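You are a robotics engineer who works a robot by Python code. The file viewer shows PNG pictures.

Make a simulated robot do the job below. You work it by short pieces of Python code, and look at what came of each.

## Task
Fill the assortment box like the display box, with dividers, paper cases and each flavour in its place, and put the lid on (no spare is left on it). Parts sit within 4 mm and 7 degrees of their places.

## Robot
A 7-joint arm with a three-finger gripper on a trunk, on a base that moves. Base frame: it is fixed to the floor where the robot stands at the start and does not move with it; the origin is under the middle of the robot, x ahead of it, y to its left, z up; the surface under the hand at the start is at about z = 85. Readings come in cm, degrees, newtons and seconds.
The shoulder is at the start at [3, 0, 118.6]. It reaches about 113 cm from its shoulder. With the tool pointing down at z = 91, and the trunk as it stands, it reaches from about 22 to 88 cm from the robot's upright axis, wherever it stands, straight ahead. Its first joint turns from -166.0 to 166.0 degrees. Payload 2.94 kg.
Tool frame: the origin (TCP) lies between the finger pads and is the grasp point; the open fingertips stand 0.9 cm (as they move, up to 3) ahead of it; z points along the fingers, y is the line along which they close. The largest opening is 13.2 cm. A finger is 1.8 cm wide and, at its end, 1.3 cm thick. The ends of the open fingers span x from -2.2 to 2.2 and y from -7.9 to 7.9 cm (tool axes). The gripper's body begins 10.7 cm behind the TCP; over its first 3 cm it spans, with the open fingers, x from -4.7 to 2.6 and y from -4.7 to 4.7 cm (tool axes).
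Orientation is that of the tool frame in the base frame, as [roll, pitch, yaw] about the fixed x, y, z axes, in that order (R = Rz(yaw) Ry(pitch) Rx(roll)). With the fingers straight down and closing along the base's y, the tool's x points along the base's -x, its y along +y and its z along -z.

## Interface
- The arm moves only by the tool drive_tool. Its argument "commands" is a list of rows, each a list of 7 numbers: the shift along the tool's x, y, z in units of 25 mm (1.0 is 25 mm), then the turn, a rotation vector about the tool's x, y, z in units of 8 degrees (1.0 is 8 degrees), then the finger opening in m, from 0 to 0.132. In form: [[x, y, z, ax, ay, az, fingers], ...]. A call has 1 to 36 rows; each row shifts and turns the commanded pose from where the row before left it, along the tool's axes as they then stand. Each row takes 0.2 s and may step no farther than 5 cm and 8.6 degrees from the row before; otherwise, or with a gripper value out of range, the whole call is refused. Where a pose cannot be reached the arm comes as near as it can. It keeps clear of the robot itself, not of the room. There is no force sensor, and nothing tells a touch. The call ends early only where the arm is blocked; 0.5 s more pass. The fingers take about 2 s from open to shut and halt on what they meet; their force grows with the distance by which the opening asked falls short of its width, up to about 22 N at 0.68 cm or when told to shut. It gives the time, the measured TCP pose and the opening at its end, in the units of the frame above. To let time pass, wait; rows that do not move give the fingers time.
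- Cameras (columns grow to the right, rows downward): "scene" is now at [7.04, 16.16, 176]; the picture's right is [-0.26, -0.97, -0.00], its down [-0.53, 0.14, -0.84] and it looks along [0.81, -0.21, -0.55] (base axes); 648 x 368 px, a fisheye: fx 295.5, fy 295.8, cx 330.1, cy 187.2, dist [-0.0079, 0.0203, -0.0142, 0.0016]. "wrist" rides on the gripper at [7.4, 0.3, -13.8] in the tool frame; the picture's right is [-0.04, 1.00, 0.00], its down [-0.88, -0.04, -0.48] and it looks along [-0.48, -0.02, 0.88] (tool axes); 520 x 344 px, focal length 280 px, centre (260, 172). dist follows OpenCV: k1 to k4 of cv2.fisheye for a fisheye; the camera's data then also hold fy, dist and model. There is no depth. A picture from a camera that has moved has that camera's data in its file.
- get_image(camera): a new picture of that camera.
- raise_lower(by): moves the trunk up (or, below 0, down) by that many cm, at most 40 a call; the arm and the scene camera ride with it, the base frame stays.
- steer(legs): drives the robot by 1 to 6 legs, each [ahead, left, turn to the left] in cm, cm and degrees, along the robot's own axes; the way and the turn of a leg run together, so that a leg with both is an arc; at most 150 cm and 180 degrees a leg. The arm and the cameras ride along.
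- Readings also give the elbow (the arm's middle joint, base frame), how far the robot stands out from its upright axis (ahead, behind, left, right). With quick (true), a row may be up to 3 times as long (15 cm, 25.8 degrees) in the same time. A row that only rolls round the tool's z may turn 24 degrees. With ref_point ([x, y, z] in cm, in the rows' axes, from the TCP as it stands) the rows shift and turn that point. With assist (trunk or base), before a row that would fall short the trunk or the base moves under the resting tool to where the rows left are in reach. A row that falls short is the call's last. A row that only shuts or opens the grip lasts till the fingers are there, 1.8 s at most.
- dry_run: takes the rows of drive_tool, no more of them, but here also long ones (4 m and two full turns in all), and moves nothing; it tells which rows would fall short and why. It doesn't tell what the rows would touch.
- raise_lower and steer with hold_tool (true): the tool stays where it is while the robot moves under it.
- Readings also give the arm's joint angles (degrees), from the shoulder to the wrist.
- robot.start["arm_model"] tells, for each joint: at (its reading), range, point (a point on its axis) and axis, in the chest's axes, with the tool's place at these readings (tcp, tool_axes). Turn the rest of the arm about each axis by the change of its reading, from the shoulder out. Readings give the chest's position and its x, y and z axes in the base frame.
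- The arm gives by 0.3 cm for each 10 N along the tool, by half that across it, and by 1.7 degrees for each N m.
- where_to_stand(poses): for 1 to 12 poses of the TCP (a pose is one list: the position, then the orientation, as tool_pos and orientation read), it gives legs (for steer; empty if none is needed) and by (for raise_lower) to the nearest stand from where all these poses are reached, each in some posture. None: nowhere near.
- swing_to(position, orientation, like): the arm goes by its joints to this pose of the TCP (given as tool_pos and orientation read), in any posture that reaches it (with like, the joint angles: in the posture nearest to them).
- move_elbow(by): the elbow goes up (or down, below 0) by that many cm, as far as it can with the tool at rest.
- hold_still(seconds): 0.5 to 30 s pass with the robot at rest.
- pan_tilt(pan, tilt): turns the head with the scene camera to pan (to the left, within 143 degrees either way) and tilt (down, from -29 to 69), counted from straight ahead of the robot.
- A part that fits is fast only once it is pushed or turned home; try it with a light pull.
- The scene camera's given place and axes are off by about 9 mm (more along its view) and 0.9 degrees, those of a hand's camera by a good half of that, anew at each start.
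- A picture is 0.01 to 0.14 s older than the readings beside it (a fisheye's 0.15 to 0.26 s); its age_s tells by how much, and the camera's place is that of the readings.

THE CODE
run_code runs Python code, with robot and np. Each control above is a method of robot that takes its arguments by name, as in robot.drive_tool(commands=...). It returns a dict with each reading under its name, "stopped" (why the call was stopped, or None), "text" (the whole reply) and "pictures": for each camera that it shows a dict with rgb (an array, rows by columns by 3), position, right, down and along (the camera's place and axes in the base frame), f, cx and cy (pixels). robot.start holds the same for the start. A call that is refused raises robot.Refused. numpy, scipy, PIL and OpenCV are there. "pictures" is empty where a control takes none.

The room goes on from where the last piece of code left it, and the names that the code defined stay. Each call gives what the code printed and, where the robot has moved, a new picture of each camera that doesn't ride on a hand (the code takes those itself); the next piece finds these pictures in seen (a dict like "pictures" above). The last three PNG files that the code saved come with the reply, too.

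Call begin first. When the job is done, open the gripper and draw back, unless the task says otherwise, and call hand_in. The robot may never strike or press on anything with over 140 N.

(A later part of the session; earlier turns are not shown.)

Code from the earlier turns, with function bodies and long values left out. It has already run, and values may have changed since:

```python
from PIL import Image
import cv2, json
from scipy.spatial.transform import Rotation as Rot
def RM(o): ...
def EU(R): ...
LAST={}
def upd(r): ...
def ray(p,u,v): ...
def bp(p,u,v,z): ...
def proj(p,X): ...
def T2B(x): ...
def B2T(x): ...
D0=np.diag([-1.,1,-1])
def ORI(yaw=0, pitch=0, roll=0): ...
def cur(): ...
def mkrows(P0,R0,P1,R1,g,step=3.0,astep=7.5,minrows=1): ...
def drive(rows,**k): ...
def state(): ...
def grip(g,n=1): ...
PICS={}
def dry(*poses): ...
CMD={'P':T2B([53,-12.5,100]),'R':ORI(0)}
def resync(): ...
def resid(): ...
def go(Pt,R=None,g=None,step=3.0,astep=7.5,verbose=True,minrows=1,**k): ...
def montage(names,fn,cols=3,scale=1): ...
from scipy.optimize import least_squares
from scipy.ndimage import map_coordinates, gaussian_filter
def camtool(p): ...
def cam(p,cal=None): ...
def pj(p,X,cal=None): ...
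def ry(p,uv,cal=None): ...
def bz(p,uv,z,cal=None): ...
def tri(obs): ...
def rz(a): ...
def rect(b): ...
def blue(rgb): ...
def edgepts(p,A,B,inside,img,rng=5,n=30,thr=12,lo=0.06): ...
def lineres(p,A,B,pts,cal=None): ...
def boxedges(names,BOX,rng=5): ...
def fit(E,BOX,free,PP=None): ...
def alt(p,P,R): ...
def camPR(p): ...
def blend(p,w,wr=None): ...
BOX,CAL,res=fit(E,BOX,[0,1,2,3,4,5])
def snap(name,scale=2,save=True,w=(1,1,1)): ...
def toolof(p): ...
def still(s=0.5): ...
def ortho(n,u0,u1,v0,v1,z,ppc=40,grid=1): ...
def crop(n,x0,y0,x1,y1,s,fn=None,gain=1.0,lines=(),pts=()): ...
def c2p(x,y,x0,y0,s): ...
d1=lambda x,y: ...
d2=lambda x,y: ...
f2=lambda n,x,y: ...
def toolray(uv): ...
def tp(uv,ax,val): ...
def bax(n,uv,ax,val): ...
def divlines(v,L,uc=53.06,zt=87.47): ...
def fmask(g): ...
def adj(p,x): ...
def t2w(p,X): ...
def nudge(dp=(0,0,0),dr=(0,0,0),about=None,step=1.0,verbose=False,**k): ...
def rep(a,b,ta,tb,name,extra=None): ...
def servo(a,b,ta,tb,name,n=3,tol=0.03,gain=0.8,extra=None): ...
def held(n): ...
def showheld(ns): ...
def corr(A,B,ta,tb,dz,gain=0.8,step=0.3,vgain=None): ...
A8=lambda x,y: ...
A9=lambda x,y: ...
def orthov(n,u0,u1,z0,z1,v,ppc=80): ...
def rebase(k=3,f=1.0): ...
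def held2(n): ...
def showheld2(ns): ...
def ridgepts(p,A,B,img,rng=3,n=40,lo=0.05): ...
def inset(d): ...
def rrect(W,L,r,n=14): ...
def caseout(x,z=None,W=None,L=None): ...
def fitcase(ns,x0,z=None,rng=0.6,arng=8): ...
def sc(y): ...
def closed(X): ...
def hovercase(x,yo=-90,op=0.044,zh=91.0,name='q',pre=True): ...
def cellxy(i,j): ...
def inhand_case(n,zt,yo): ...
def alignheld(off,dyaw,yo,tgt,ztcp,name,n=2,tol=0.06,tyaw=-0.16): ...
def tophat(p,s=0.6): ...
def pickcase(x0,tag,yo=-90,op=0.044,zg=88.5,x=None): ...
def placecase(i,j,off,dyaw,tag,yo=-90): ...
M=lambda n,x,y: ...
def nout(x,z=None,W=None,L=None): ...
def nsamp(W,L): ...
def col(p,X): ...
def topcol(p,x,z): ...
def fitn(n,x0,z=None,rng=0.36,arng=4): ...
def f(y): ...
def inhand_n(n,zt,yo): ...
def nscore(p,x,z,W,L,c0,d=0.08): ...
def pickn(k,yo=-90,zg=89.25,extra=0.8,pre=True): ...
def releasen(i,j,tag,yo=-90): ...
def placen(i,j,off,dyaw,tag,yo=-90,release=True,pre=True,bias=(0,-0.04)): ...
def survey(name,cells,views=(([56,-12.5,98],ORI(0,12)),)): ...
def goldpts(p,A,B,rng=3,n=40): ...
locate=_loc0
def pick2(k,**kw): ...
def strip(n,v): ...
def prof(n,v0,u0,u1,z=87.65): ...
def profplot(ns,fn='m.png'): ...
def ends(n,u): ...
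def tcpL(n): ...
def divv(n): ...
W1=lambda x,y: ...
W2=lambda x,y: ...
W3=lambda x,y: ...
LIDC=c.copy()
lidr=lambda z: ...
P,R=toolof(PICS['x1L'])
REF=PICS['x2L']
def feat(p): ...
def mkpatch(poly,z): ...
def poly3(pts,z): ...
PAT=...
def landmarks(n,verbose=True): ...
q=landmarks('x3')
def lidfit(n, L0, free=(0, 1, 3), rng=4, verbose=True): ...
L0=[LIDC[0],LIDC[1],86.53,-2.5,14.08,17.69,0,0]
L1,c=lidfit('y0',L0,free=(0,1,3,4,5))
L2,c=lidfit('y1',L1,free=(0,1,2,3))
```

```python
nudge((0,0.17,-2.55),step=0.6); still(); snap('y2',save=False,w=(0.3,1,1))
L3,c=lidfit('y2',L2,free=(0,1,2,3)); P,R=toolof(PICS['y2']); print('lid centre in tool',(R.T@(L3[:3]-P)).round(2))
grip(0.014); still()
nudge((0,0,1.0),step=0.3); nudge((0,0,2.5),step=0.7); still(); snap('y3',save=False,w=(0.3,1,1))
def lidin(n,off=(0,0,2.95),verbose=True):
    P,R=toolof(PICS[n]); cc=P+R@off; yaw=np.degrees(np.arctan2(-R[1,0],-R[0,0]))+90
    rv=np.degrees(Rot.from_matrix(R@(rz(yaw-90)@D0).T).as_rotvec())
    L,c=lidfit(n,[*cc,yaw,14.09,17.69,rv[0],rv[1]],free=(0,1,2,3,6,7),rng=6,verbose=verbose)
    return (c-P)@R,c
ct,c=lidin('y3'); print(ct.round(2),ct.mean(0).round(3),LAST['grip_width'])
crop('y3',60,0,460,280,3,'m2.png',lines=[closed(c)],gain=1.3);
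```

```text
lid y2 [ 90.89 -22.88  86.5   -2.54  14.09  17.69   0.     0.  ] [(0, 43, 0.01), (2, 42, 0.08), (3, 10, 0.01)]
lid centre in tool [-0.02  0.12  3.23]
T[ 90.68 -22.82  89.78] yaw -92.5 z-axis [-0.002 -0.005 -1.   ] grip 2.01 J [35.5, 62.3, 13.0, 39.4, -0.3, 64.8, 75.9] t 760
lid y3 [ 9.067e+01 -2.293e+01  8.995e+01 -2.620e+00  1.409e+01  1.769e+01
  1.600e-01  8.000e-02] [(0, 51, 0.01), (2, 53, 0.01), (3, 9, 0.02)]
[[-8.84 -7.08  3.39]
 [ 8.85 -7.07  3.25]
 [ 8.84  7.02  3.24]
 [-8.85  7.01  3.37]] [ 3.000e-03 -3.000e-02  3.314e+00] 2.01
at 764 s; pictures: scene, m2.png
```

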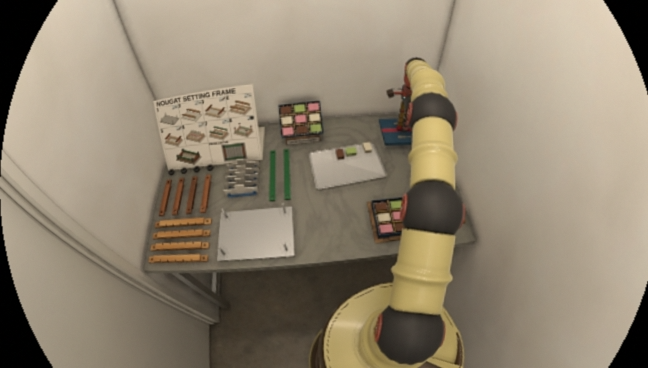

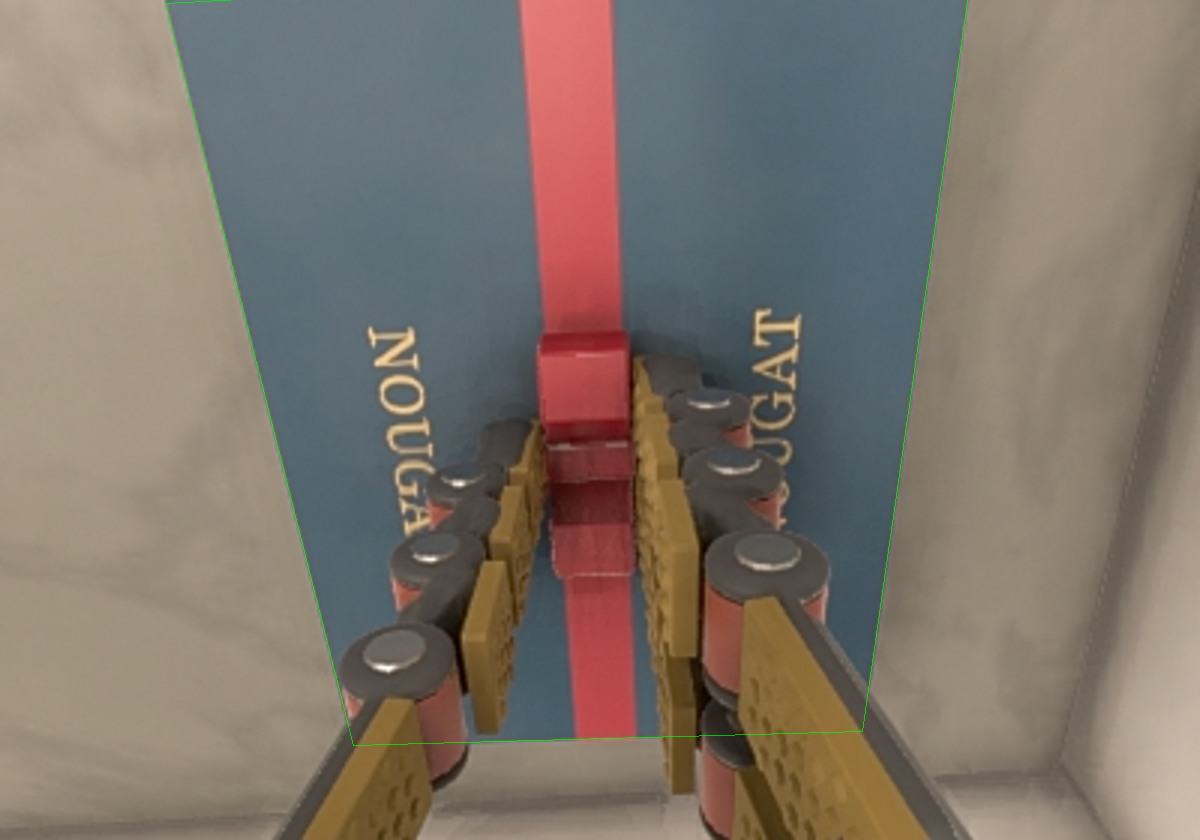

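```python
P=B2T(CMD['P']); go([P[0],P[1],97.5],step=1.2)
go([53.2,-12.5,97.5],ORI(-90.1),step=1.8)
go([53.2,-12.5,93.9],step=0.7)
def lidrep(n):
    still(); snap(n,save=False); ct,_=lidin(n,off=(0,-0.03,3.31),verbose=False); q=landmarks(n)
    c=t2w(q,ct)+[0,-0.024,0]; m=c.mean(0); d=c[1]+c[2]-c[0]-c[3]; yaw=np.degrees(np.arctan2(-d[0],d[1]))
    nrm=np.cross(c[2]-c[0],c[1]-c[3]); nrm=nrm/np.linalg.norm(nrm)*np.sign(nrm[2]); mb=m-1.53*nrm
    print('  in tool',ct.mean(0).round(2),'z corners',ct[:,2].round(2),'| lid base centre',mb.round(2),'err',(mb[:2]-BOX[:2]).round(2),'yaw %.2f'%yaw,'top z',c[:,2].round(2),'res',resid()[0].round(2))
    return mb,yaw,nrm
mb,yaw,nrm=lidrep('z0')
crop('z0',0,0,520,344,2,'m.png',gain=1.2);
```

```text
T[ 90.6  -22.94  97.42] yaw -92.5 z-axis [-0.004 -0.005 -1.   ] grip 2.01 J [35.6, 58.5, 10.8, 39.8, -0.3, 70.5, 75.9] t 765 | res [-0.23 -0.1  -0.08] [-0.3  0.2 -0. ]
T[ 52.95 -12.04  97.3 ] yaw -90.5 z-axis [-0.005 -0.005 -1.   ] grip 2.01 J [36.1, -1.1, 38.9, 108.0, -0.6, 34.2, 73.7] t 770 | res [-0.25  0.46 -0.2 ] [-0.3  0.3 -0.4]
T[ 53.09 -12.58  93.9 ] yaw -90.0 z-axis [ 0.002 -0.005 -1.   ] grip 2.01 J [36.7, 1.8, 41.2, 107.0, -0.5, 29.6, 72.6] t 772 | res [-0.11 -0.08  0.  ] [-0.3 -0.1  0.1]
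landmarks z0 [-0.15 -0.05 -0.09 -0.11  0.04  0.07] [np.float64(0.99), np.float64(0.95), np.float64(0.97), np.float64(0.98), np.float64(0.97), np.float64(0.97)]
  in tool [ 0.01 -0.03  3.31] z corners [3.38 3.26 3.24 3.36] | lid base centre [ 53.   -12.62  88.93] err [-0.03 -0.18] yaw -0.05 top z [90.45 90.44 90.48 90.48] res [-0.14 -0.08  0.  ]
at 773 s; pictures: scene, m.png
```

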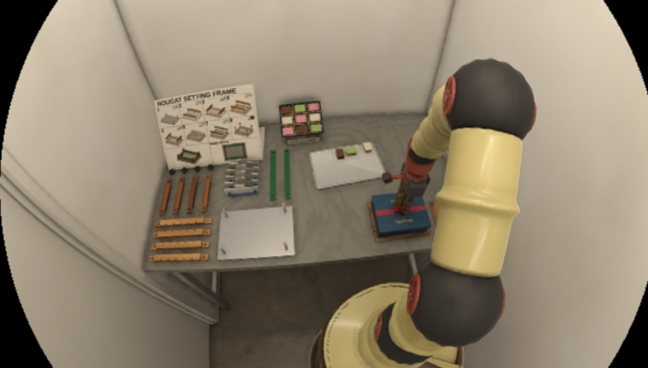

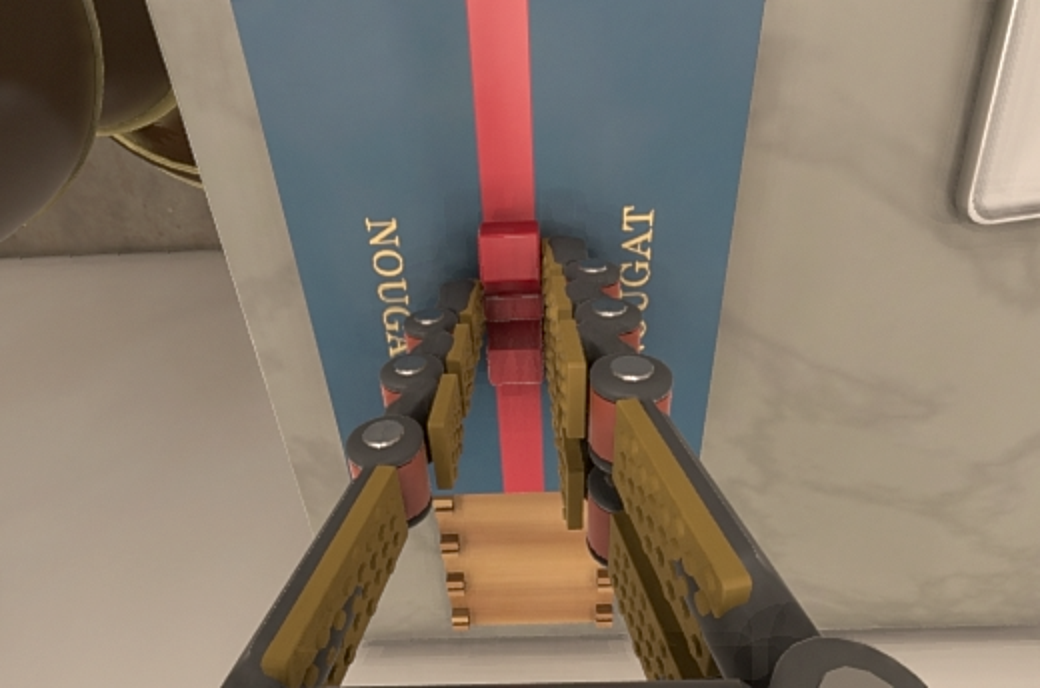

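```python
def lidcorr(mb,yaw,z,g=0.8):
    e=(BOX[:2]-mb[:2])*g; ea=(BOX[3]-yaw)*g
    nudge((e[0],e[1],z-mb[2]),(0,0,ea if abs(ea)>0.08 else 0),step=0.2)
lidcorr(mb,yaw,88.45); mb,yaw,nrm=lidrep('z1')
for k in range(3):
    lidcorr(mb,yaw,88.27,0.6); mb,yaw,nrm=lidrep('z2')
    if np.abs(mb[:2]-BOX[:2]).max()<0.045 and abs(yaw-BOX[3])<0.2: break
```

```text
landmarks z1 [-0.11 -0.02 -0.14 -0.02 -0.    0.01] [np.float64(0.99), np.float64(0.99), np.float64(0.98), np.float64(0.99), np.float64(0.99), np.float64(0.97)]
  in tool [ 0.01 -0.03  3.31] z corners [3.38 3.25 3.24 3.37] | lid base centre [ 53.06 -12.39  88.3 ] err [0.03 0.04] yaw -0.49 top z [89.82 89.84 89.84 89.82] res [-0.05  0.07 -0.2 ]
landmarks z2 [-0.16 -0.01 -0.1  -0.06  0.02  0.06] [np.float64(0.98), np.float64(0.99), np.float64(0.97), np.float64(0.99), np.float64(0.99), np.float64(0.98)]
  in tool [ 0.01 -0.03  3.31] z corners [3.37 3.25 3.25 3.37] | lid base centre [ 52.99 -12.34  88.32] err [-0.05  0.09] yaw -0.00 top z [89.84 89.87 89.85 89.82] res [-0.05  0.09 -0.32]
landmarks z2 [-0.2   0.01 -0.12 -0.05 -0.    0.04] [np.float64(0.99), np.float64(0.99), np.float64(0.98), np.float64(0.99), np.float64(0.98), np.float64(0.98)]
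  in tool [ 0.01 -0.03  3.31] z corners [3.38 3.25 3.24 3.36] | lid base centre [ 52.94 -12.42  88.27] err [-0.09  0.01] yaw -0.02 top z [89.78 89.82 89.82 89.78] res [-0.18  0.14 -0.18]
landmarks z2 [-0.21  0.03 -0.15 -0.05  0.02  0.05] [np.float64(0.99), np.float64(0.99), np.float64(0.98), np.float64(0.99), np.float64(0.98), np.float64(0.96)]
  in tool [ 0.02 -0.03  3.31] z corners [3.37 3.26 3.24 3.36] | lid base centre [ 52.98 -12.45  88.29] err [-0.06 -0.02] yaw -0.01 top z [89.82 89.84 89.83 89.81] res [-0.18  0.   -0.05]
at 777 s; pictures: scene
```

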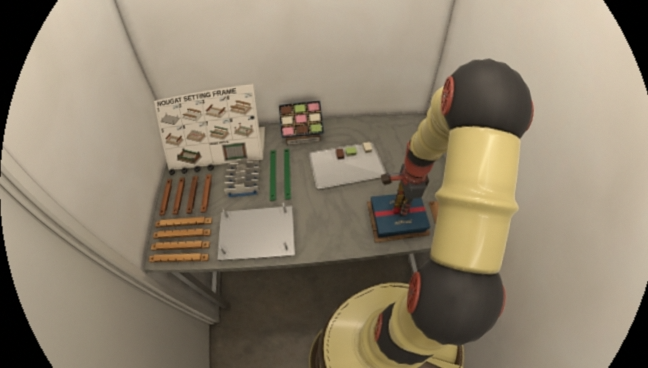

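```python
nudge((0.04,0.0,-0.25),step=0.1); mb,yaw,nrm=lidrep('z3')
nudge((0.0,0.0,-0.3),step=0.1); mb,yaw,nrm=lidrep('z4')
```

```text
landmarks z3 [-0.1  -0.02 -0.05 -0.06  0.01  0.07] [np.float64(1.0), np.float64(0.99), np.float64(0.98), np.float64(0.99), np.float64(0.98), np.float64(0.98)]
  in tool [-0.   -0.02  3.31] z corners [3.36 3.24 3.26 3.37] | lid base centre [ 53.14 -12.48  88.14] err [ 0.11 -0.05] yaw -0.05 top z [89.68 89.7  89.67 89.64] res [-0.06 -0.03 -0.17]
landmarks z4 [-0.09  0.01 -0.04 -0.02  0.03  0.08] [np.float64(1.0), np.float64(0.99), np.float64(0.98), np.float64(0.99), np.float64(0.99), np.float64(0.98)]
  in tool [-0.12 -0.31  3.14] z corners [3.91 3.8  2.37 2.48] | lid base centre [ 53.02 -12.55  88.01] err [-0.02 -0.12] yaw -0.06 top z [88.82 88.84 90.24 90.22] res [-0.1   0.1  -0.15]
at 780 s; pictures: scene
```

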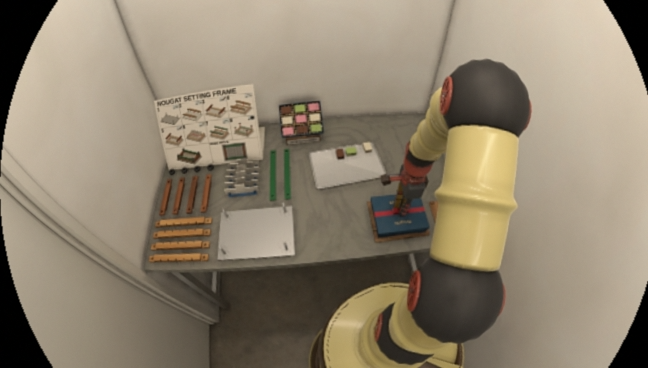

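```python
ct,c=lidin('z4',off=(0,-0.03,3.31))
ct3,_=lidin('z3',off=(0,-0.03,3.31))
Image.fromarray(np.hstack([np.array(crop(n,100,0,400,270,3,lines=[closed(t2w(PICS[n],ct3))],gain=1.2)) for n in ('z3','z4')])).resize((1500,675)).save('m.png')
a3=PICS['z3']['rgb'].astype(float); a4=PICS['z4']['rgb'].astype(float)
Image.fromarray(np.clip(128+3*(a4-a3),0,255).astype(np.uint8)).resize((1300,860),Image.BICUBIC).save('m2.png')
```

```text
lid z4 [ 5.295e+01 -1.254e+01  8.957e+01 -1.500e-01  1.409e+01  1.769e+01
  6.000e-02 -5.750e+00] [(0, 52, 0.01), (2, 50, 0.0), (3, 17, 0.51)]
lid z3 [ 53.25 -12.44  89.73  -0.12  14.09  17.69   0.13   0.15] [(0, 51, 0.0), (2, 53, 0.01), (3, 10, 0.0)]
at 780 s; pictures: m.png, m2.png
```

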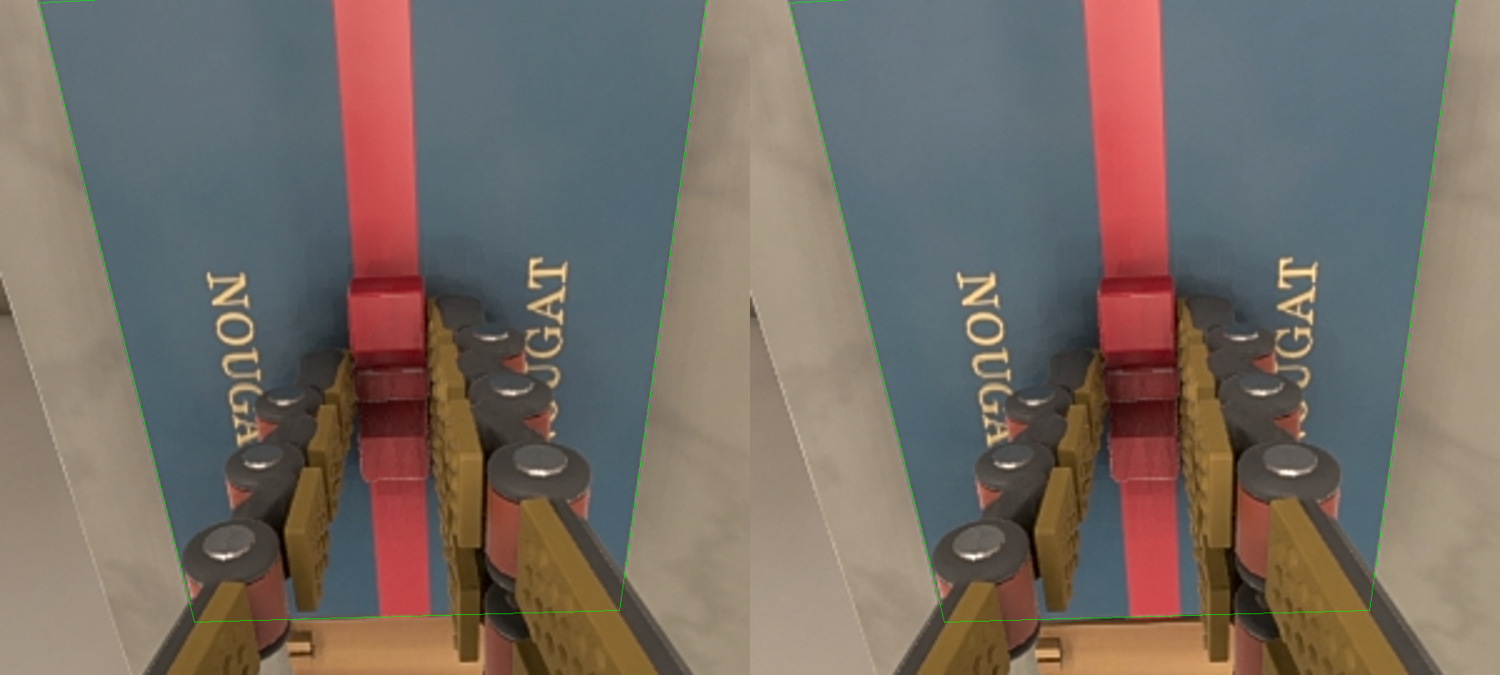

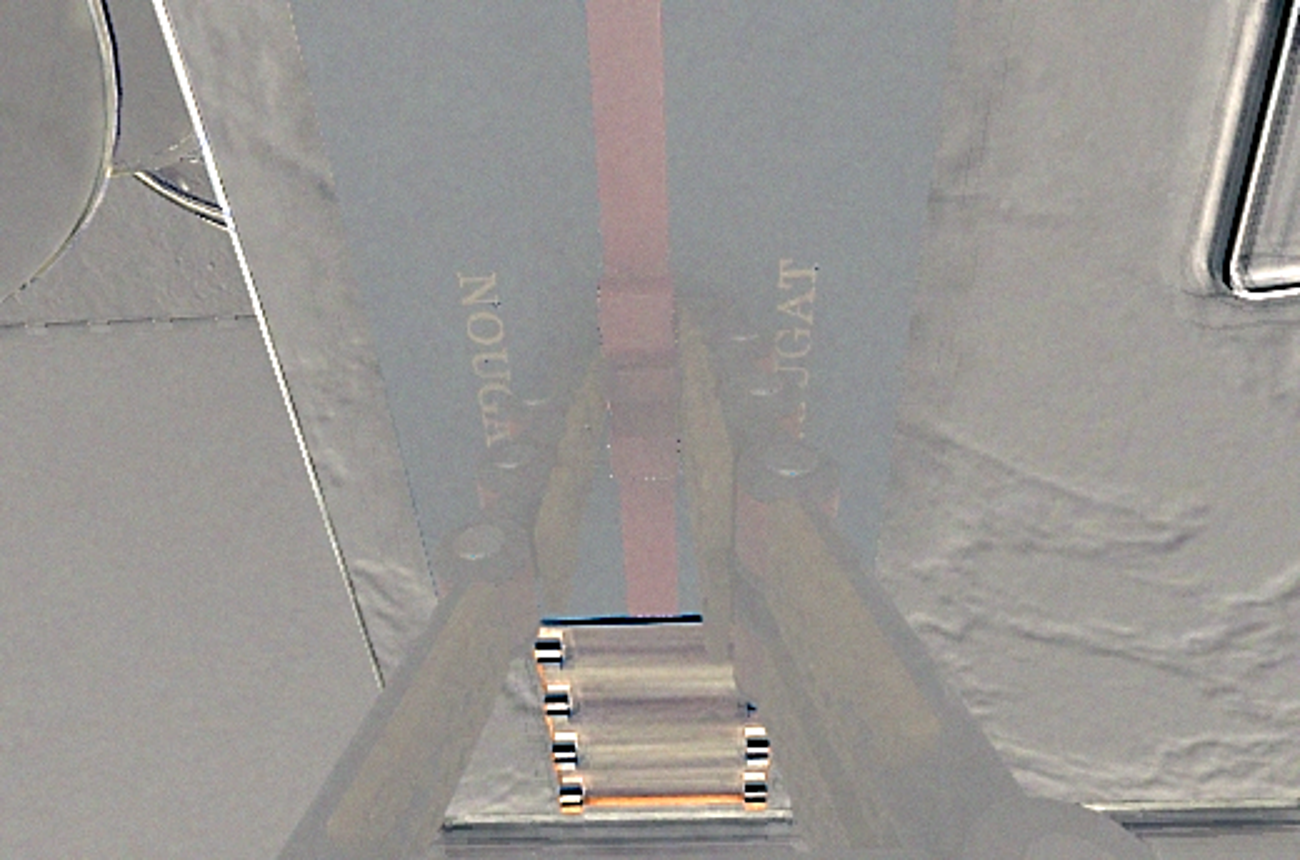

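```python
CT,_=lidin('z2',off=(0,-0.03,3.31),verbose=False)
def shift(n,ref='z2'):
    out=[]
    for (x0,y0,x1,y1) in ((175,100,205,150),(310,95,335,145),(236,100,274,125)):
        a=PICS[ref]['rgb'][y0:y1,x0:x1,0].astype(np.float32); b=PICS[n]['rgb'][y0:y1,x0:x1,0].astype(np.float32)
        W=np.eye(2,3,dtype=np.float32)
        try: _,W=cv2.findTransformECC(a,b,W,cv2.MOTION_TRANSLATION,(3,50,1e-4),None,3); out.append(W[:,2].round(2).tolist())
        except Exception: out.append(None)
    return [None if o is None else [round(o[0],2),round(o[1],2)] for o in out]
def lidrep(n):
    still(); snap(n,save=False,w=(0.3,1,1)); q=landmarks(n,verbose=False)
    c=t2w(q,CT)+[0,-0.024,0]; m=c.mean(0); d=c[1]+c[2]-c[0]-c[3]; yaw=np.degrees(np.arctan2(-d[0],d[1]))
    print('  lid top centre',m.round(2),'err',(m[:2]-BOX[:2]).round(2),'yaw %.2f'%yaw,'z',c[:,2].round(2),'cmd z %.2f'%B2T(CMD['P'])[2],'res',resid()[0].round(2),'px shift',shift(n))
    return m,yaw
m,yaw=lidrep('z4')
for k in range(3):
    e=(BOX[:2]-m[:2])*0.5
    nudge((e[0],e[1],-0.33),step=0.12); m,yaw=lidrep('z5')
```

```text
lid top centre [ 53.15 -12.4   89.37] err [0.11 0.03] yaw -0.03 z [89.36 89.38 89.37 89.35] cmd z 92.79 res [-0.1   0.1  -0.15] px shift [[0.01, -0.04], [-0.01, 0.03], [0.03, -0.02]]
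  lid top centre [ 53.   -12.37  88.97] err [-0.03  0.06] yaw -0.01 z [88.96 88.99 88.98 88.96] cmd z 92.46 res [-0.19  0.11 -0.09] px shift [[0.02, -0.03], [-0.01, 0.03], [0.06, 0.0]]
  lid top centre [ 53.06 -12.46  88.65] err [ 0.02 -0.03] yaw -0.03 z [88.65 88.68 88.66 88.63] cmd z 92.13 res [-0.22  0.14 -0.19] px shift [[-0.0, -0.06], [-0.01, 0.03], [0.06, -0.02]]
  lid top centre [ 53.09 -12.43  88.31] err [0.06 0.  ] yaw -0.05 z [88.29 88.32 88.32 88.29] cmd z 91.80 res [-0.04  0.1  -0.19] px shift [[0.02, -0.09], [0.05, 0.09], [0.03, 0.01]]
at 784 s; pictures: scene
```

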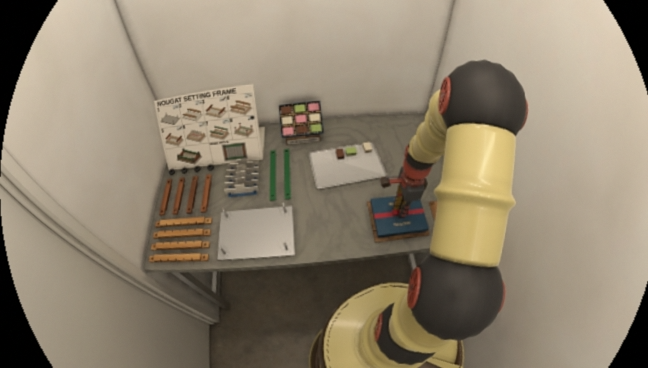

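```python
for k in range(4):
    nudge((0,0,-0.14),step=0.1); m,yaw=lidrep('z6')
```

```text
lid top centre [ 53.09 -12.42  88.31] err [0.06 0.01] yaw -0.05 z [88.29 88.32 88.32 88.29] cmd z 91.66 res [-0.04  0.11 -0.05] px shift [[0.03, -0.11], [0.06, 0.1], [0.0, 0.0]]
  lid top centre [ 53.1  -12.42  88.28] err [0.07 0.01] yaw -0.05 z [88.27 88.3  88.3  88.26] cmd z 91.52 res [-0.03  0.1   0.06] px shift [[0.04, -0.11], [0.04, 0.1], [0.03, -0.02]]
  lid top centre [ 53.1  -12.42  88.26] err [0.07 0.01] yaw -0.05 z [88.25 88.28 88.28 88.25] cmd z 91.38 res [-0.03  0.1   0.18] px shift [[0.04, -0.08], [0.05, 0.11], [0.04, 0.01]]
  lid top centre [ 53.1  -12.43  88.25] err [ 0.07 -0.  ] yaw -0.04 z [88.24 88.27 88.27 88.23] cmd z 91.24 res [-0.02  0.09  0.31] px shift [[0.02, -0.1], [0.05, 0.12], [0.03, 0.02]]
at 789 s; pictures: scene
```

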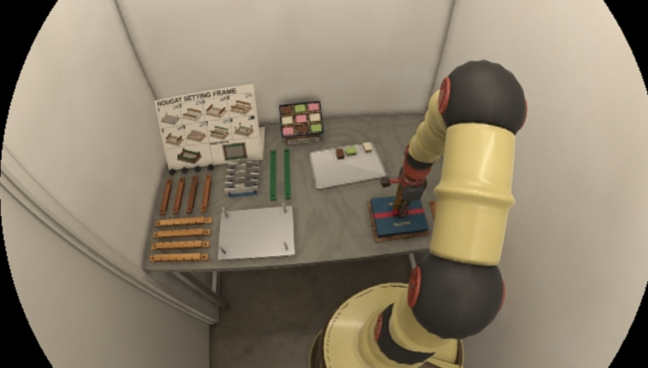

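```python
nudge((0,0,0.48),step=0.2)
grip(0.04); still()
nudge((0,0,4),step=1)
go([53,-12.5,101],ORI(-90,5),g=0.132); grip(0.132); still(); snap('f1',save=False,w=(0.3,1,1))
Lf,c=lidfit('f1',[53.2,-12.43,88.3,-0.1,14.09,17.69,0,0],free=(0,1,2,3,6,7))
crop('f1',100,0,420,260,4,'m.png',lines=[closed(c)],gain=1.3)
go([54,-12.5,101],ORI(0,0))
go([49,-12.5,99],ORI(0,-12)); still(); snap('f2',save=False,w=(0.3,1,1))
Lf2,c=lidfit('f2',Lf,free=(0,1,2,3))
crop('f2',100,0,420,260,4,'m2.png',lines=[closed(c)],gain=1.3);
```

```text
T[ 53.2  -12.32  91.56] yaw -90.6 z-axis [-0.004 -0.005 -1.   ] grip 4.04 J [36.6, 4.0, 42.6, 106.1, -0.5, 27.2, 73.2] t 790
T[ 52.64 -12.32 100.83] yaw -90.1 z-axis [ 0.002  0.082 -0.997] grip 12.51 J [39.7, -3.3, 36.3, 108.3, 6.9, 40.3, 63.9] t 794 | res [-0.36  0.18 -0.17] [-0.3 -0.1 -0.1]
T[ 52.66 -12.31 100.82] yaw -90.1 z-axis [ 0.002  0.082 -0.997] grip 13.18 J [39.6, -3.3, 36.3, 108.3, 6.9, 40.3, 63.9] t 794
lid f1 [ 53.18 -12.38  88.26  -0.46  14.09  17.69   0.09  -0.32] [(0, 32, 0.02), (1, 62, 0.07), (2, 34, 0.08)]
T[ 53.9  -12.22 100.79] yaw 0.0 z-axis [-0.002 -0.005 -1.   ] grip 13.18 J [36.1, -3.2, 37.0, 107.2, -0.4, 38.9, -16.9] t 798 | res [-0.1   0.28 -0.21] [-0.3  0.1  0. ]
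T[ 48.6  -12.32  99.04] yaw -0.1 z-axis [ 0.21  -0.007 -0.978] grip 13.18 J [41.5, -15.4, 43.3, 119.8, 12.2, 21.3, -33.6] t 799 | res [-0.4   0.18  0.04] [-0.4 -0.1 -0.2]
lid f2 [ 53.18 -12.53  88.33  -0.6   14.09  17.69   0.09  -0.32] [(1, 25, 0.09), (3, 22, 0.09)]
at 800 s; pictures: scene, m.png, m2.png
```

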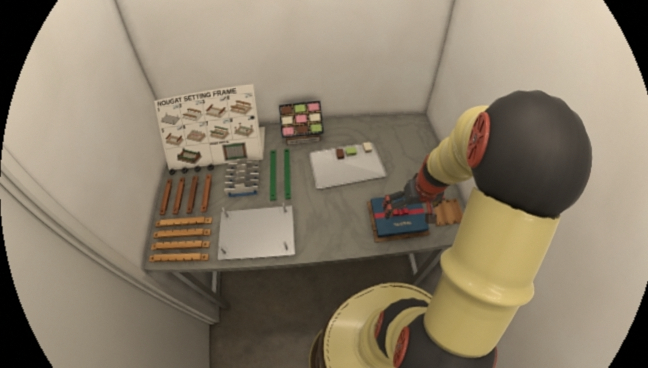

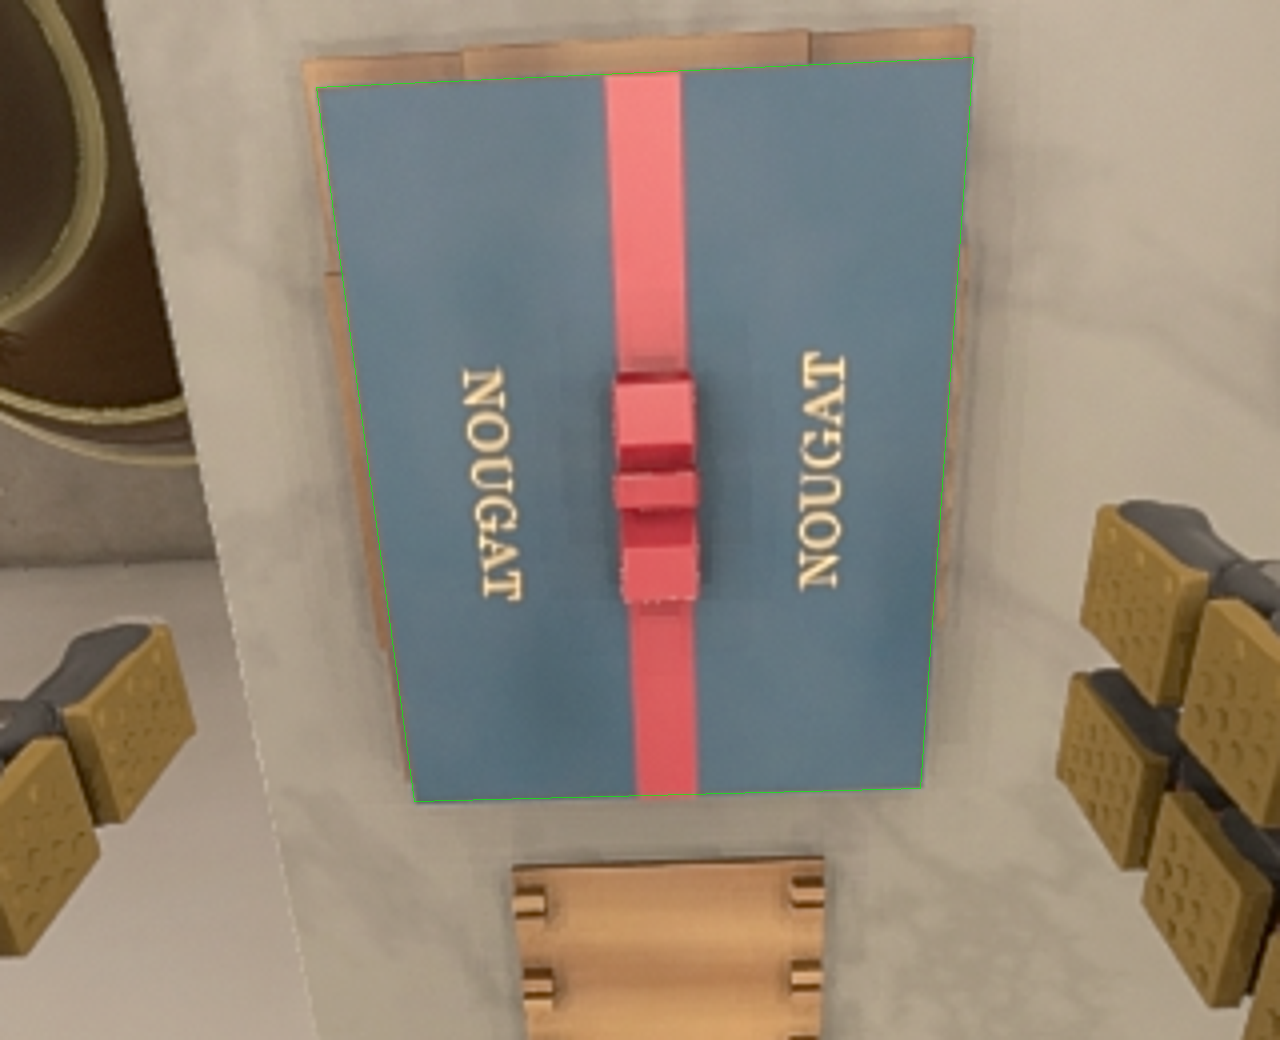

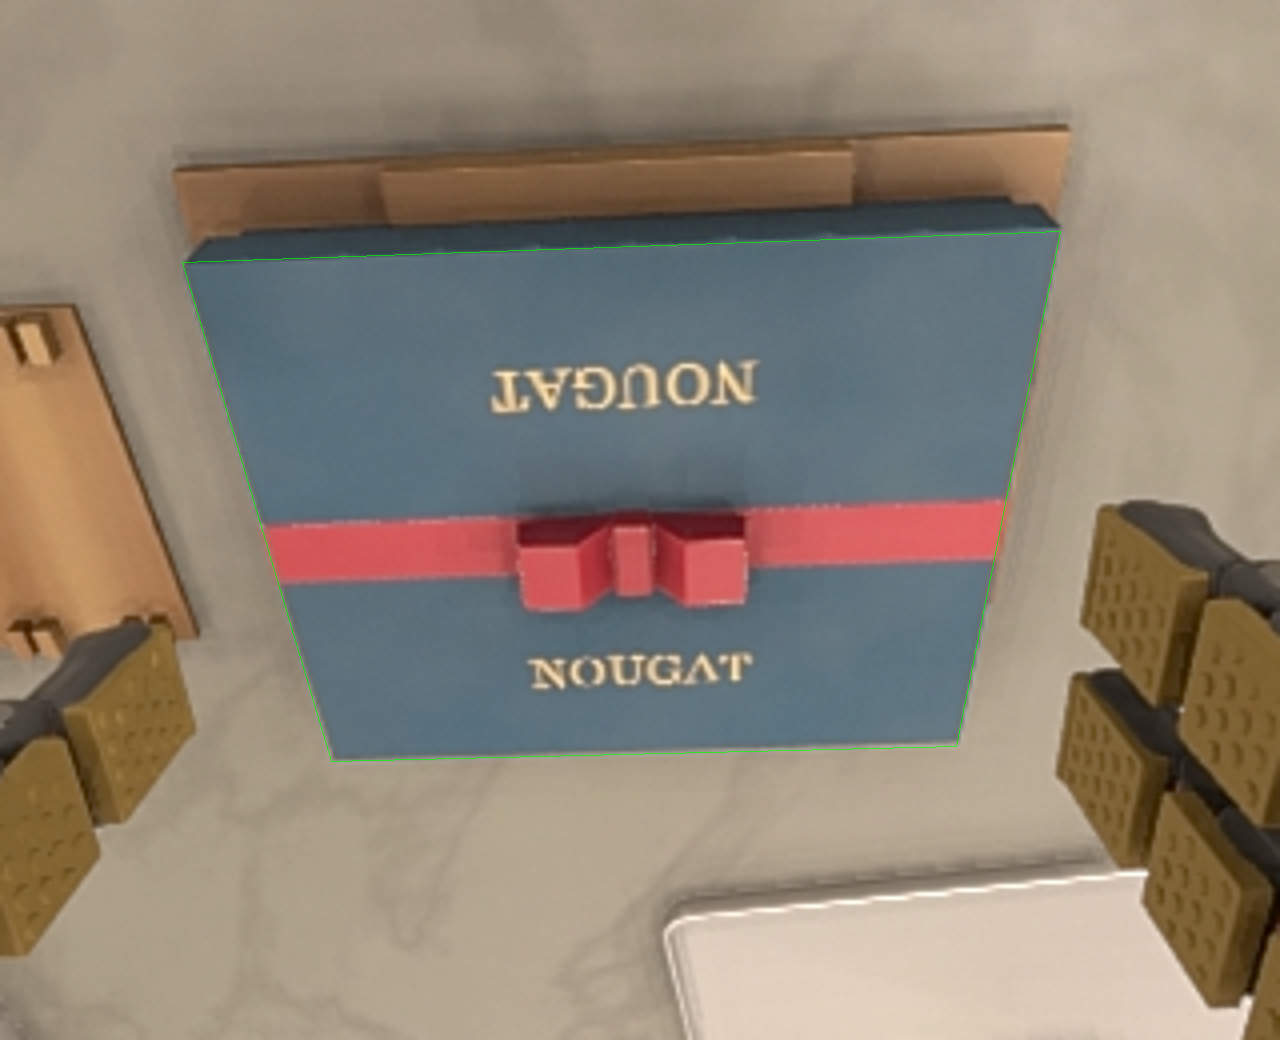

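```python
go([52,-14,106],ORI(0,0))
go([46,-24,114],ORI(0,0)); still(1.0)
p=robot.get_image(camera='scene')['pictures']['scene']
Image.fromarray(p['rgb'][70:290,135:495]).resize((1440,880),Image.LANCZOS).save('s.png')
snap('f3');
```

```text
T[ 51.9  -13.81 105.85] yaw -0.3 z-axis [-0.002 -0.009 -1.   ] grip 13.18 J [38.8, -7.4, 33.2, 109.4, -0.6, 44.6, -19.2] t 801 | res [-0.1   0.19 -0.15] [-0.5  0.1 -0.3]
T[ 45.82 -23.8  113.96] yaw -0.3 z-axis [-0.    -0.003 -1.   ] grip 13.18 J [54.6, -12.0, 27.9, 108.8, -0.1, 54.9, -35.3] t 803 | res [-0.18  0.2  -0.04] [-0.2  0.  -0.3]
at 804 s; pictures: scene, s.png, f3.png
```

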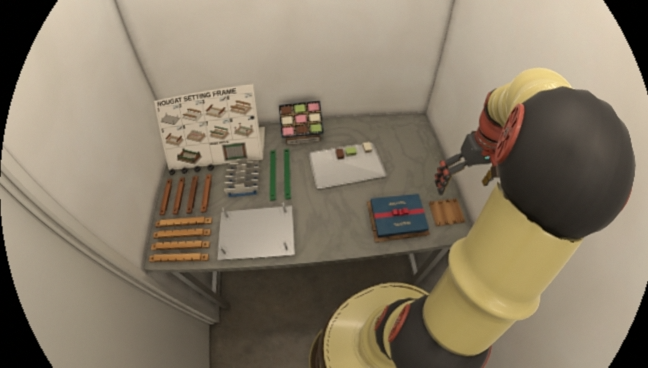

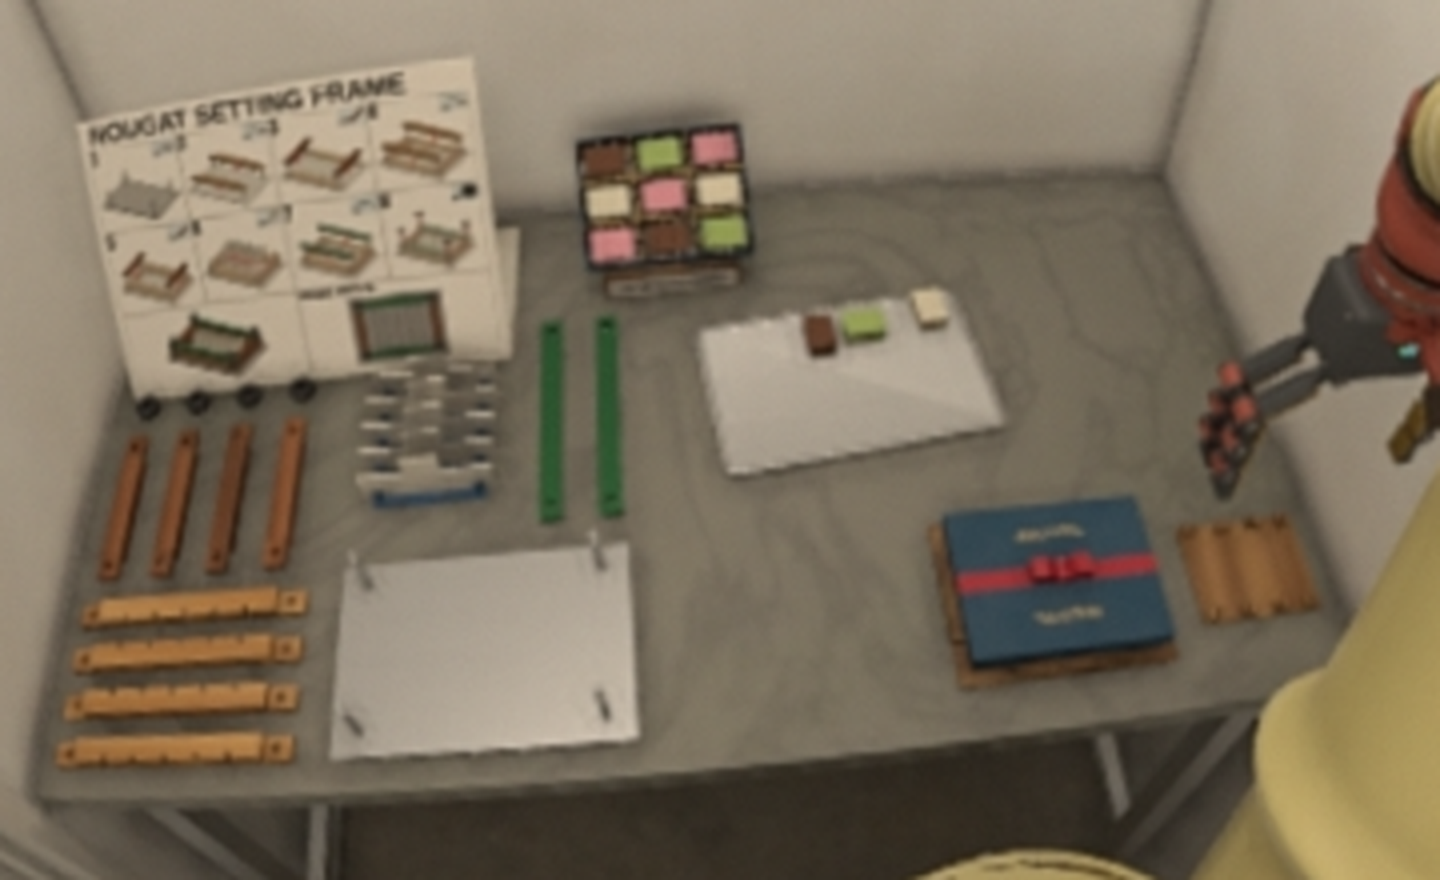

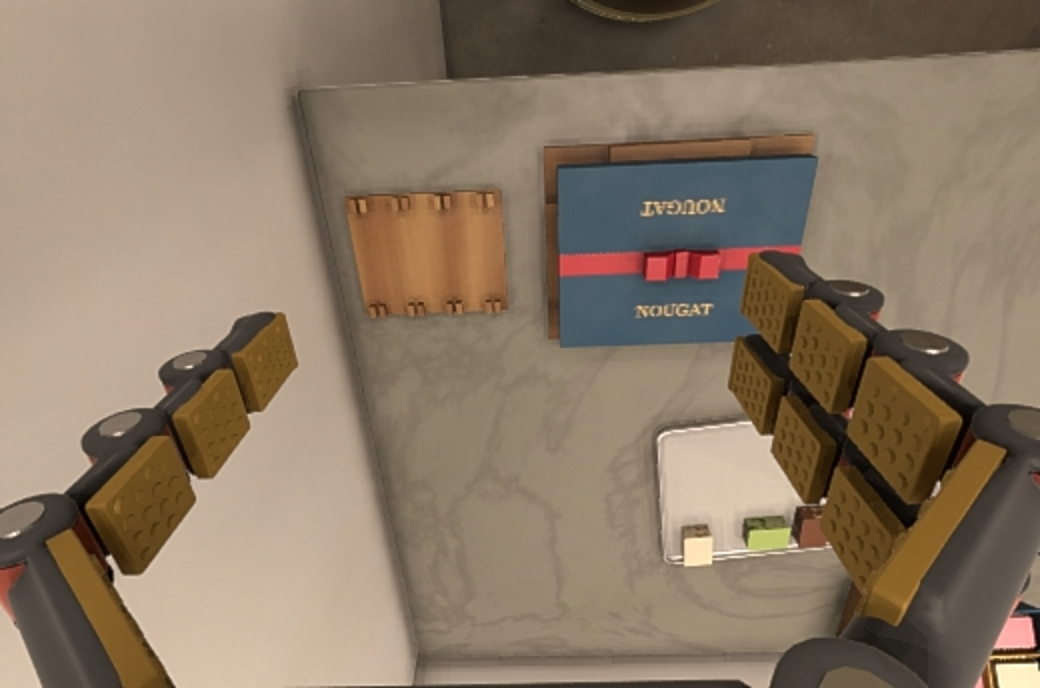

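Request:
hand_in()

```text
Handed in.
```

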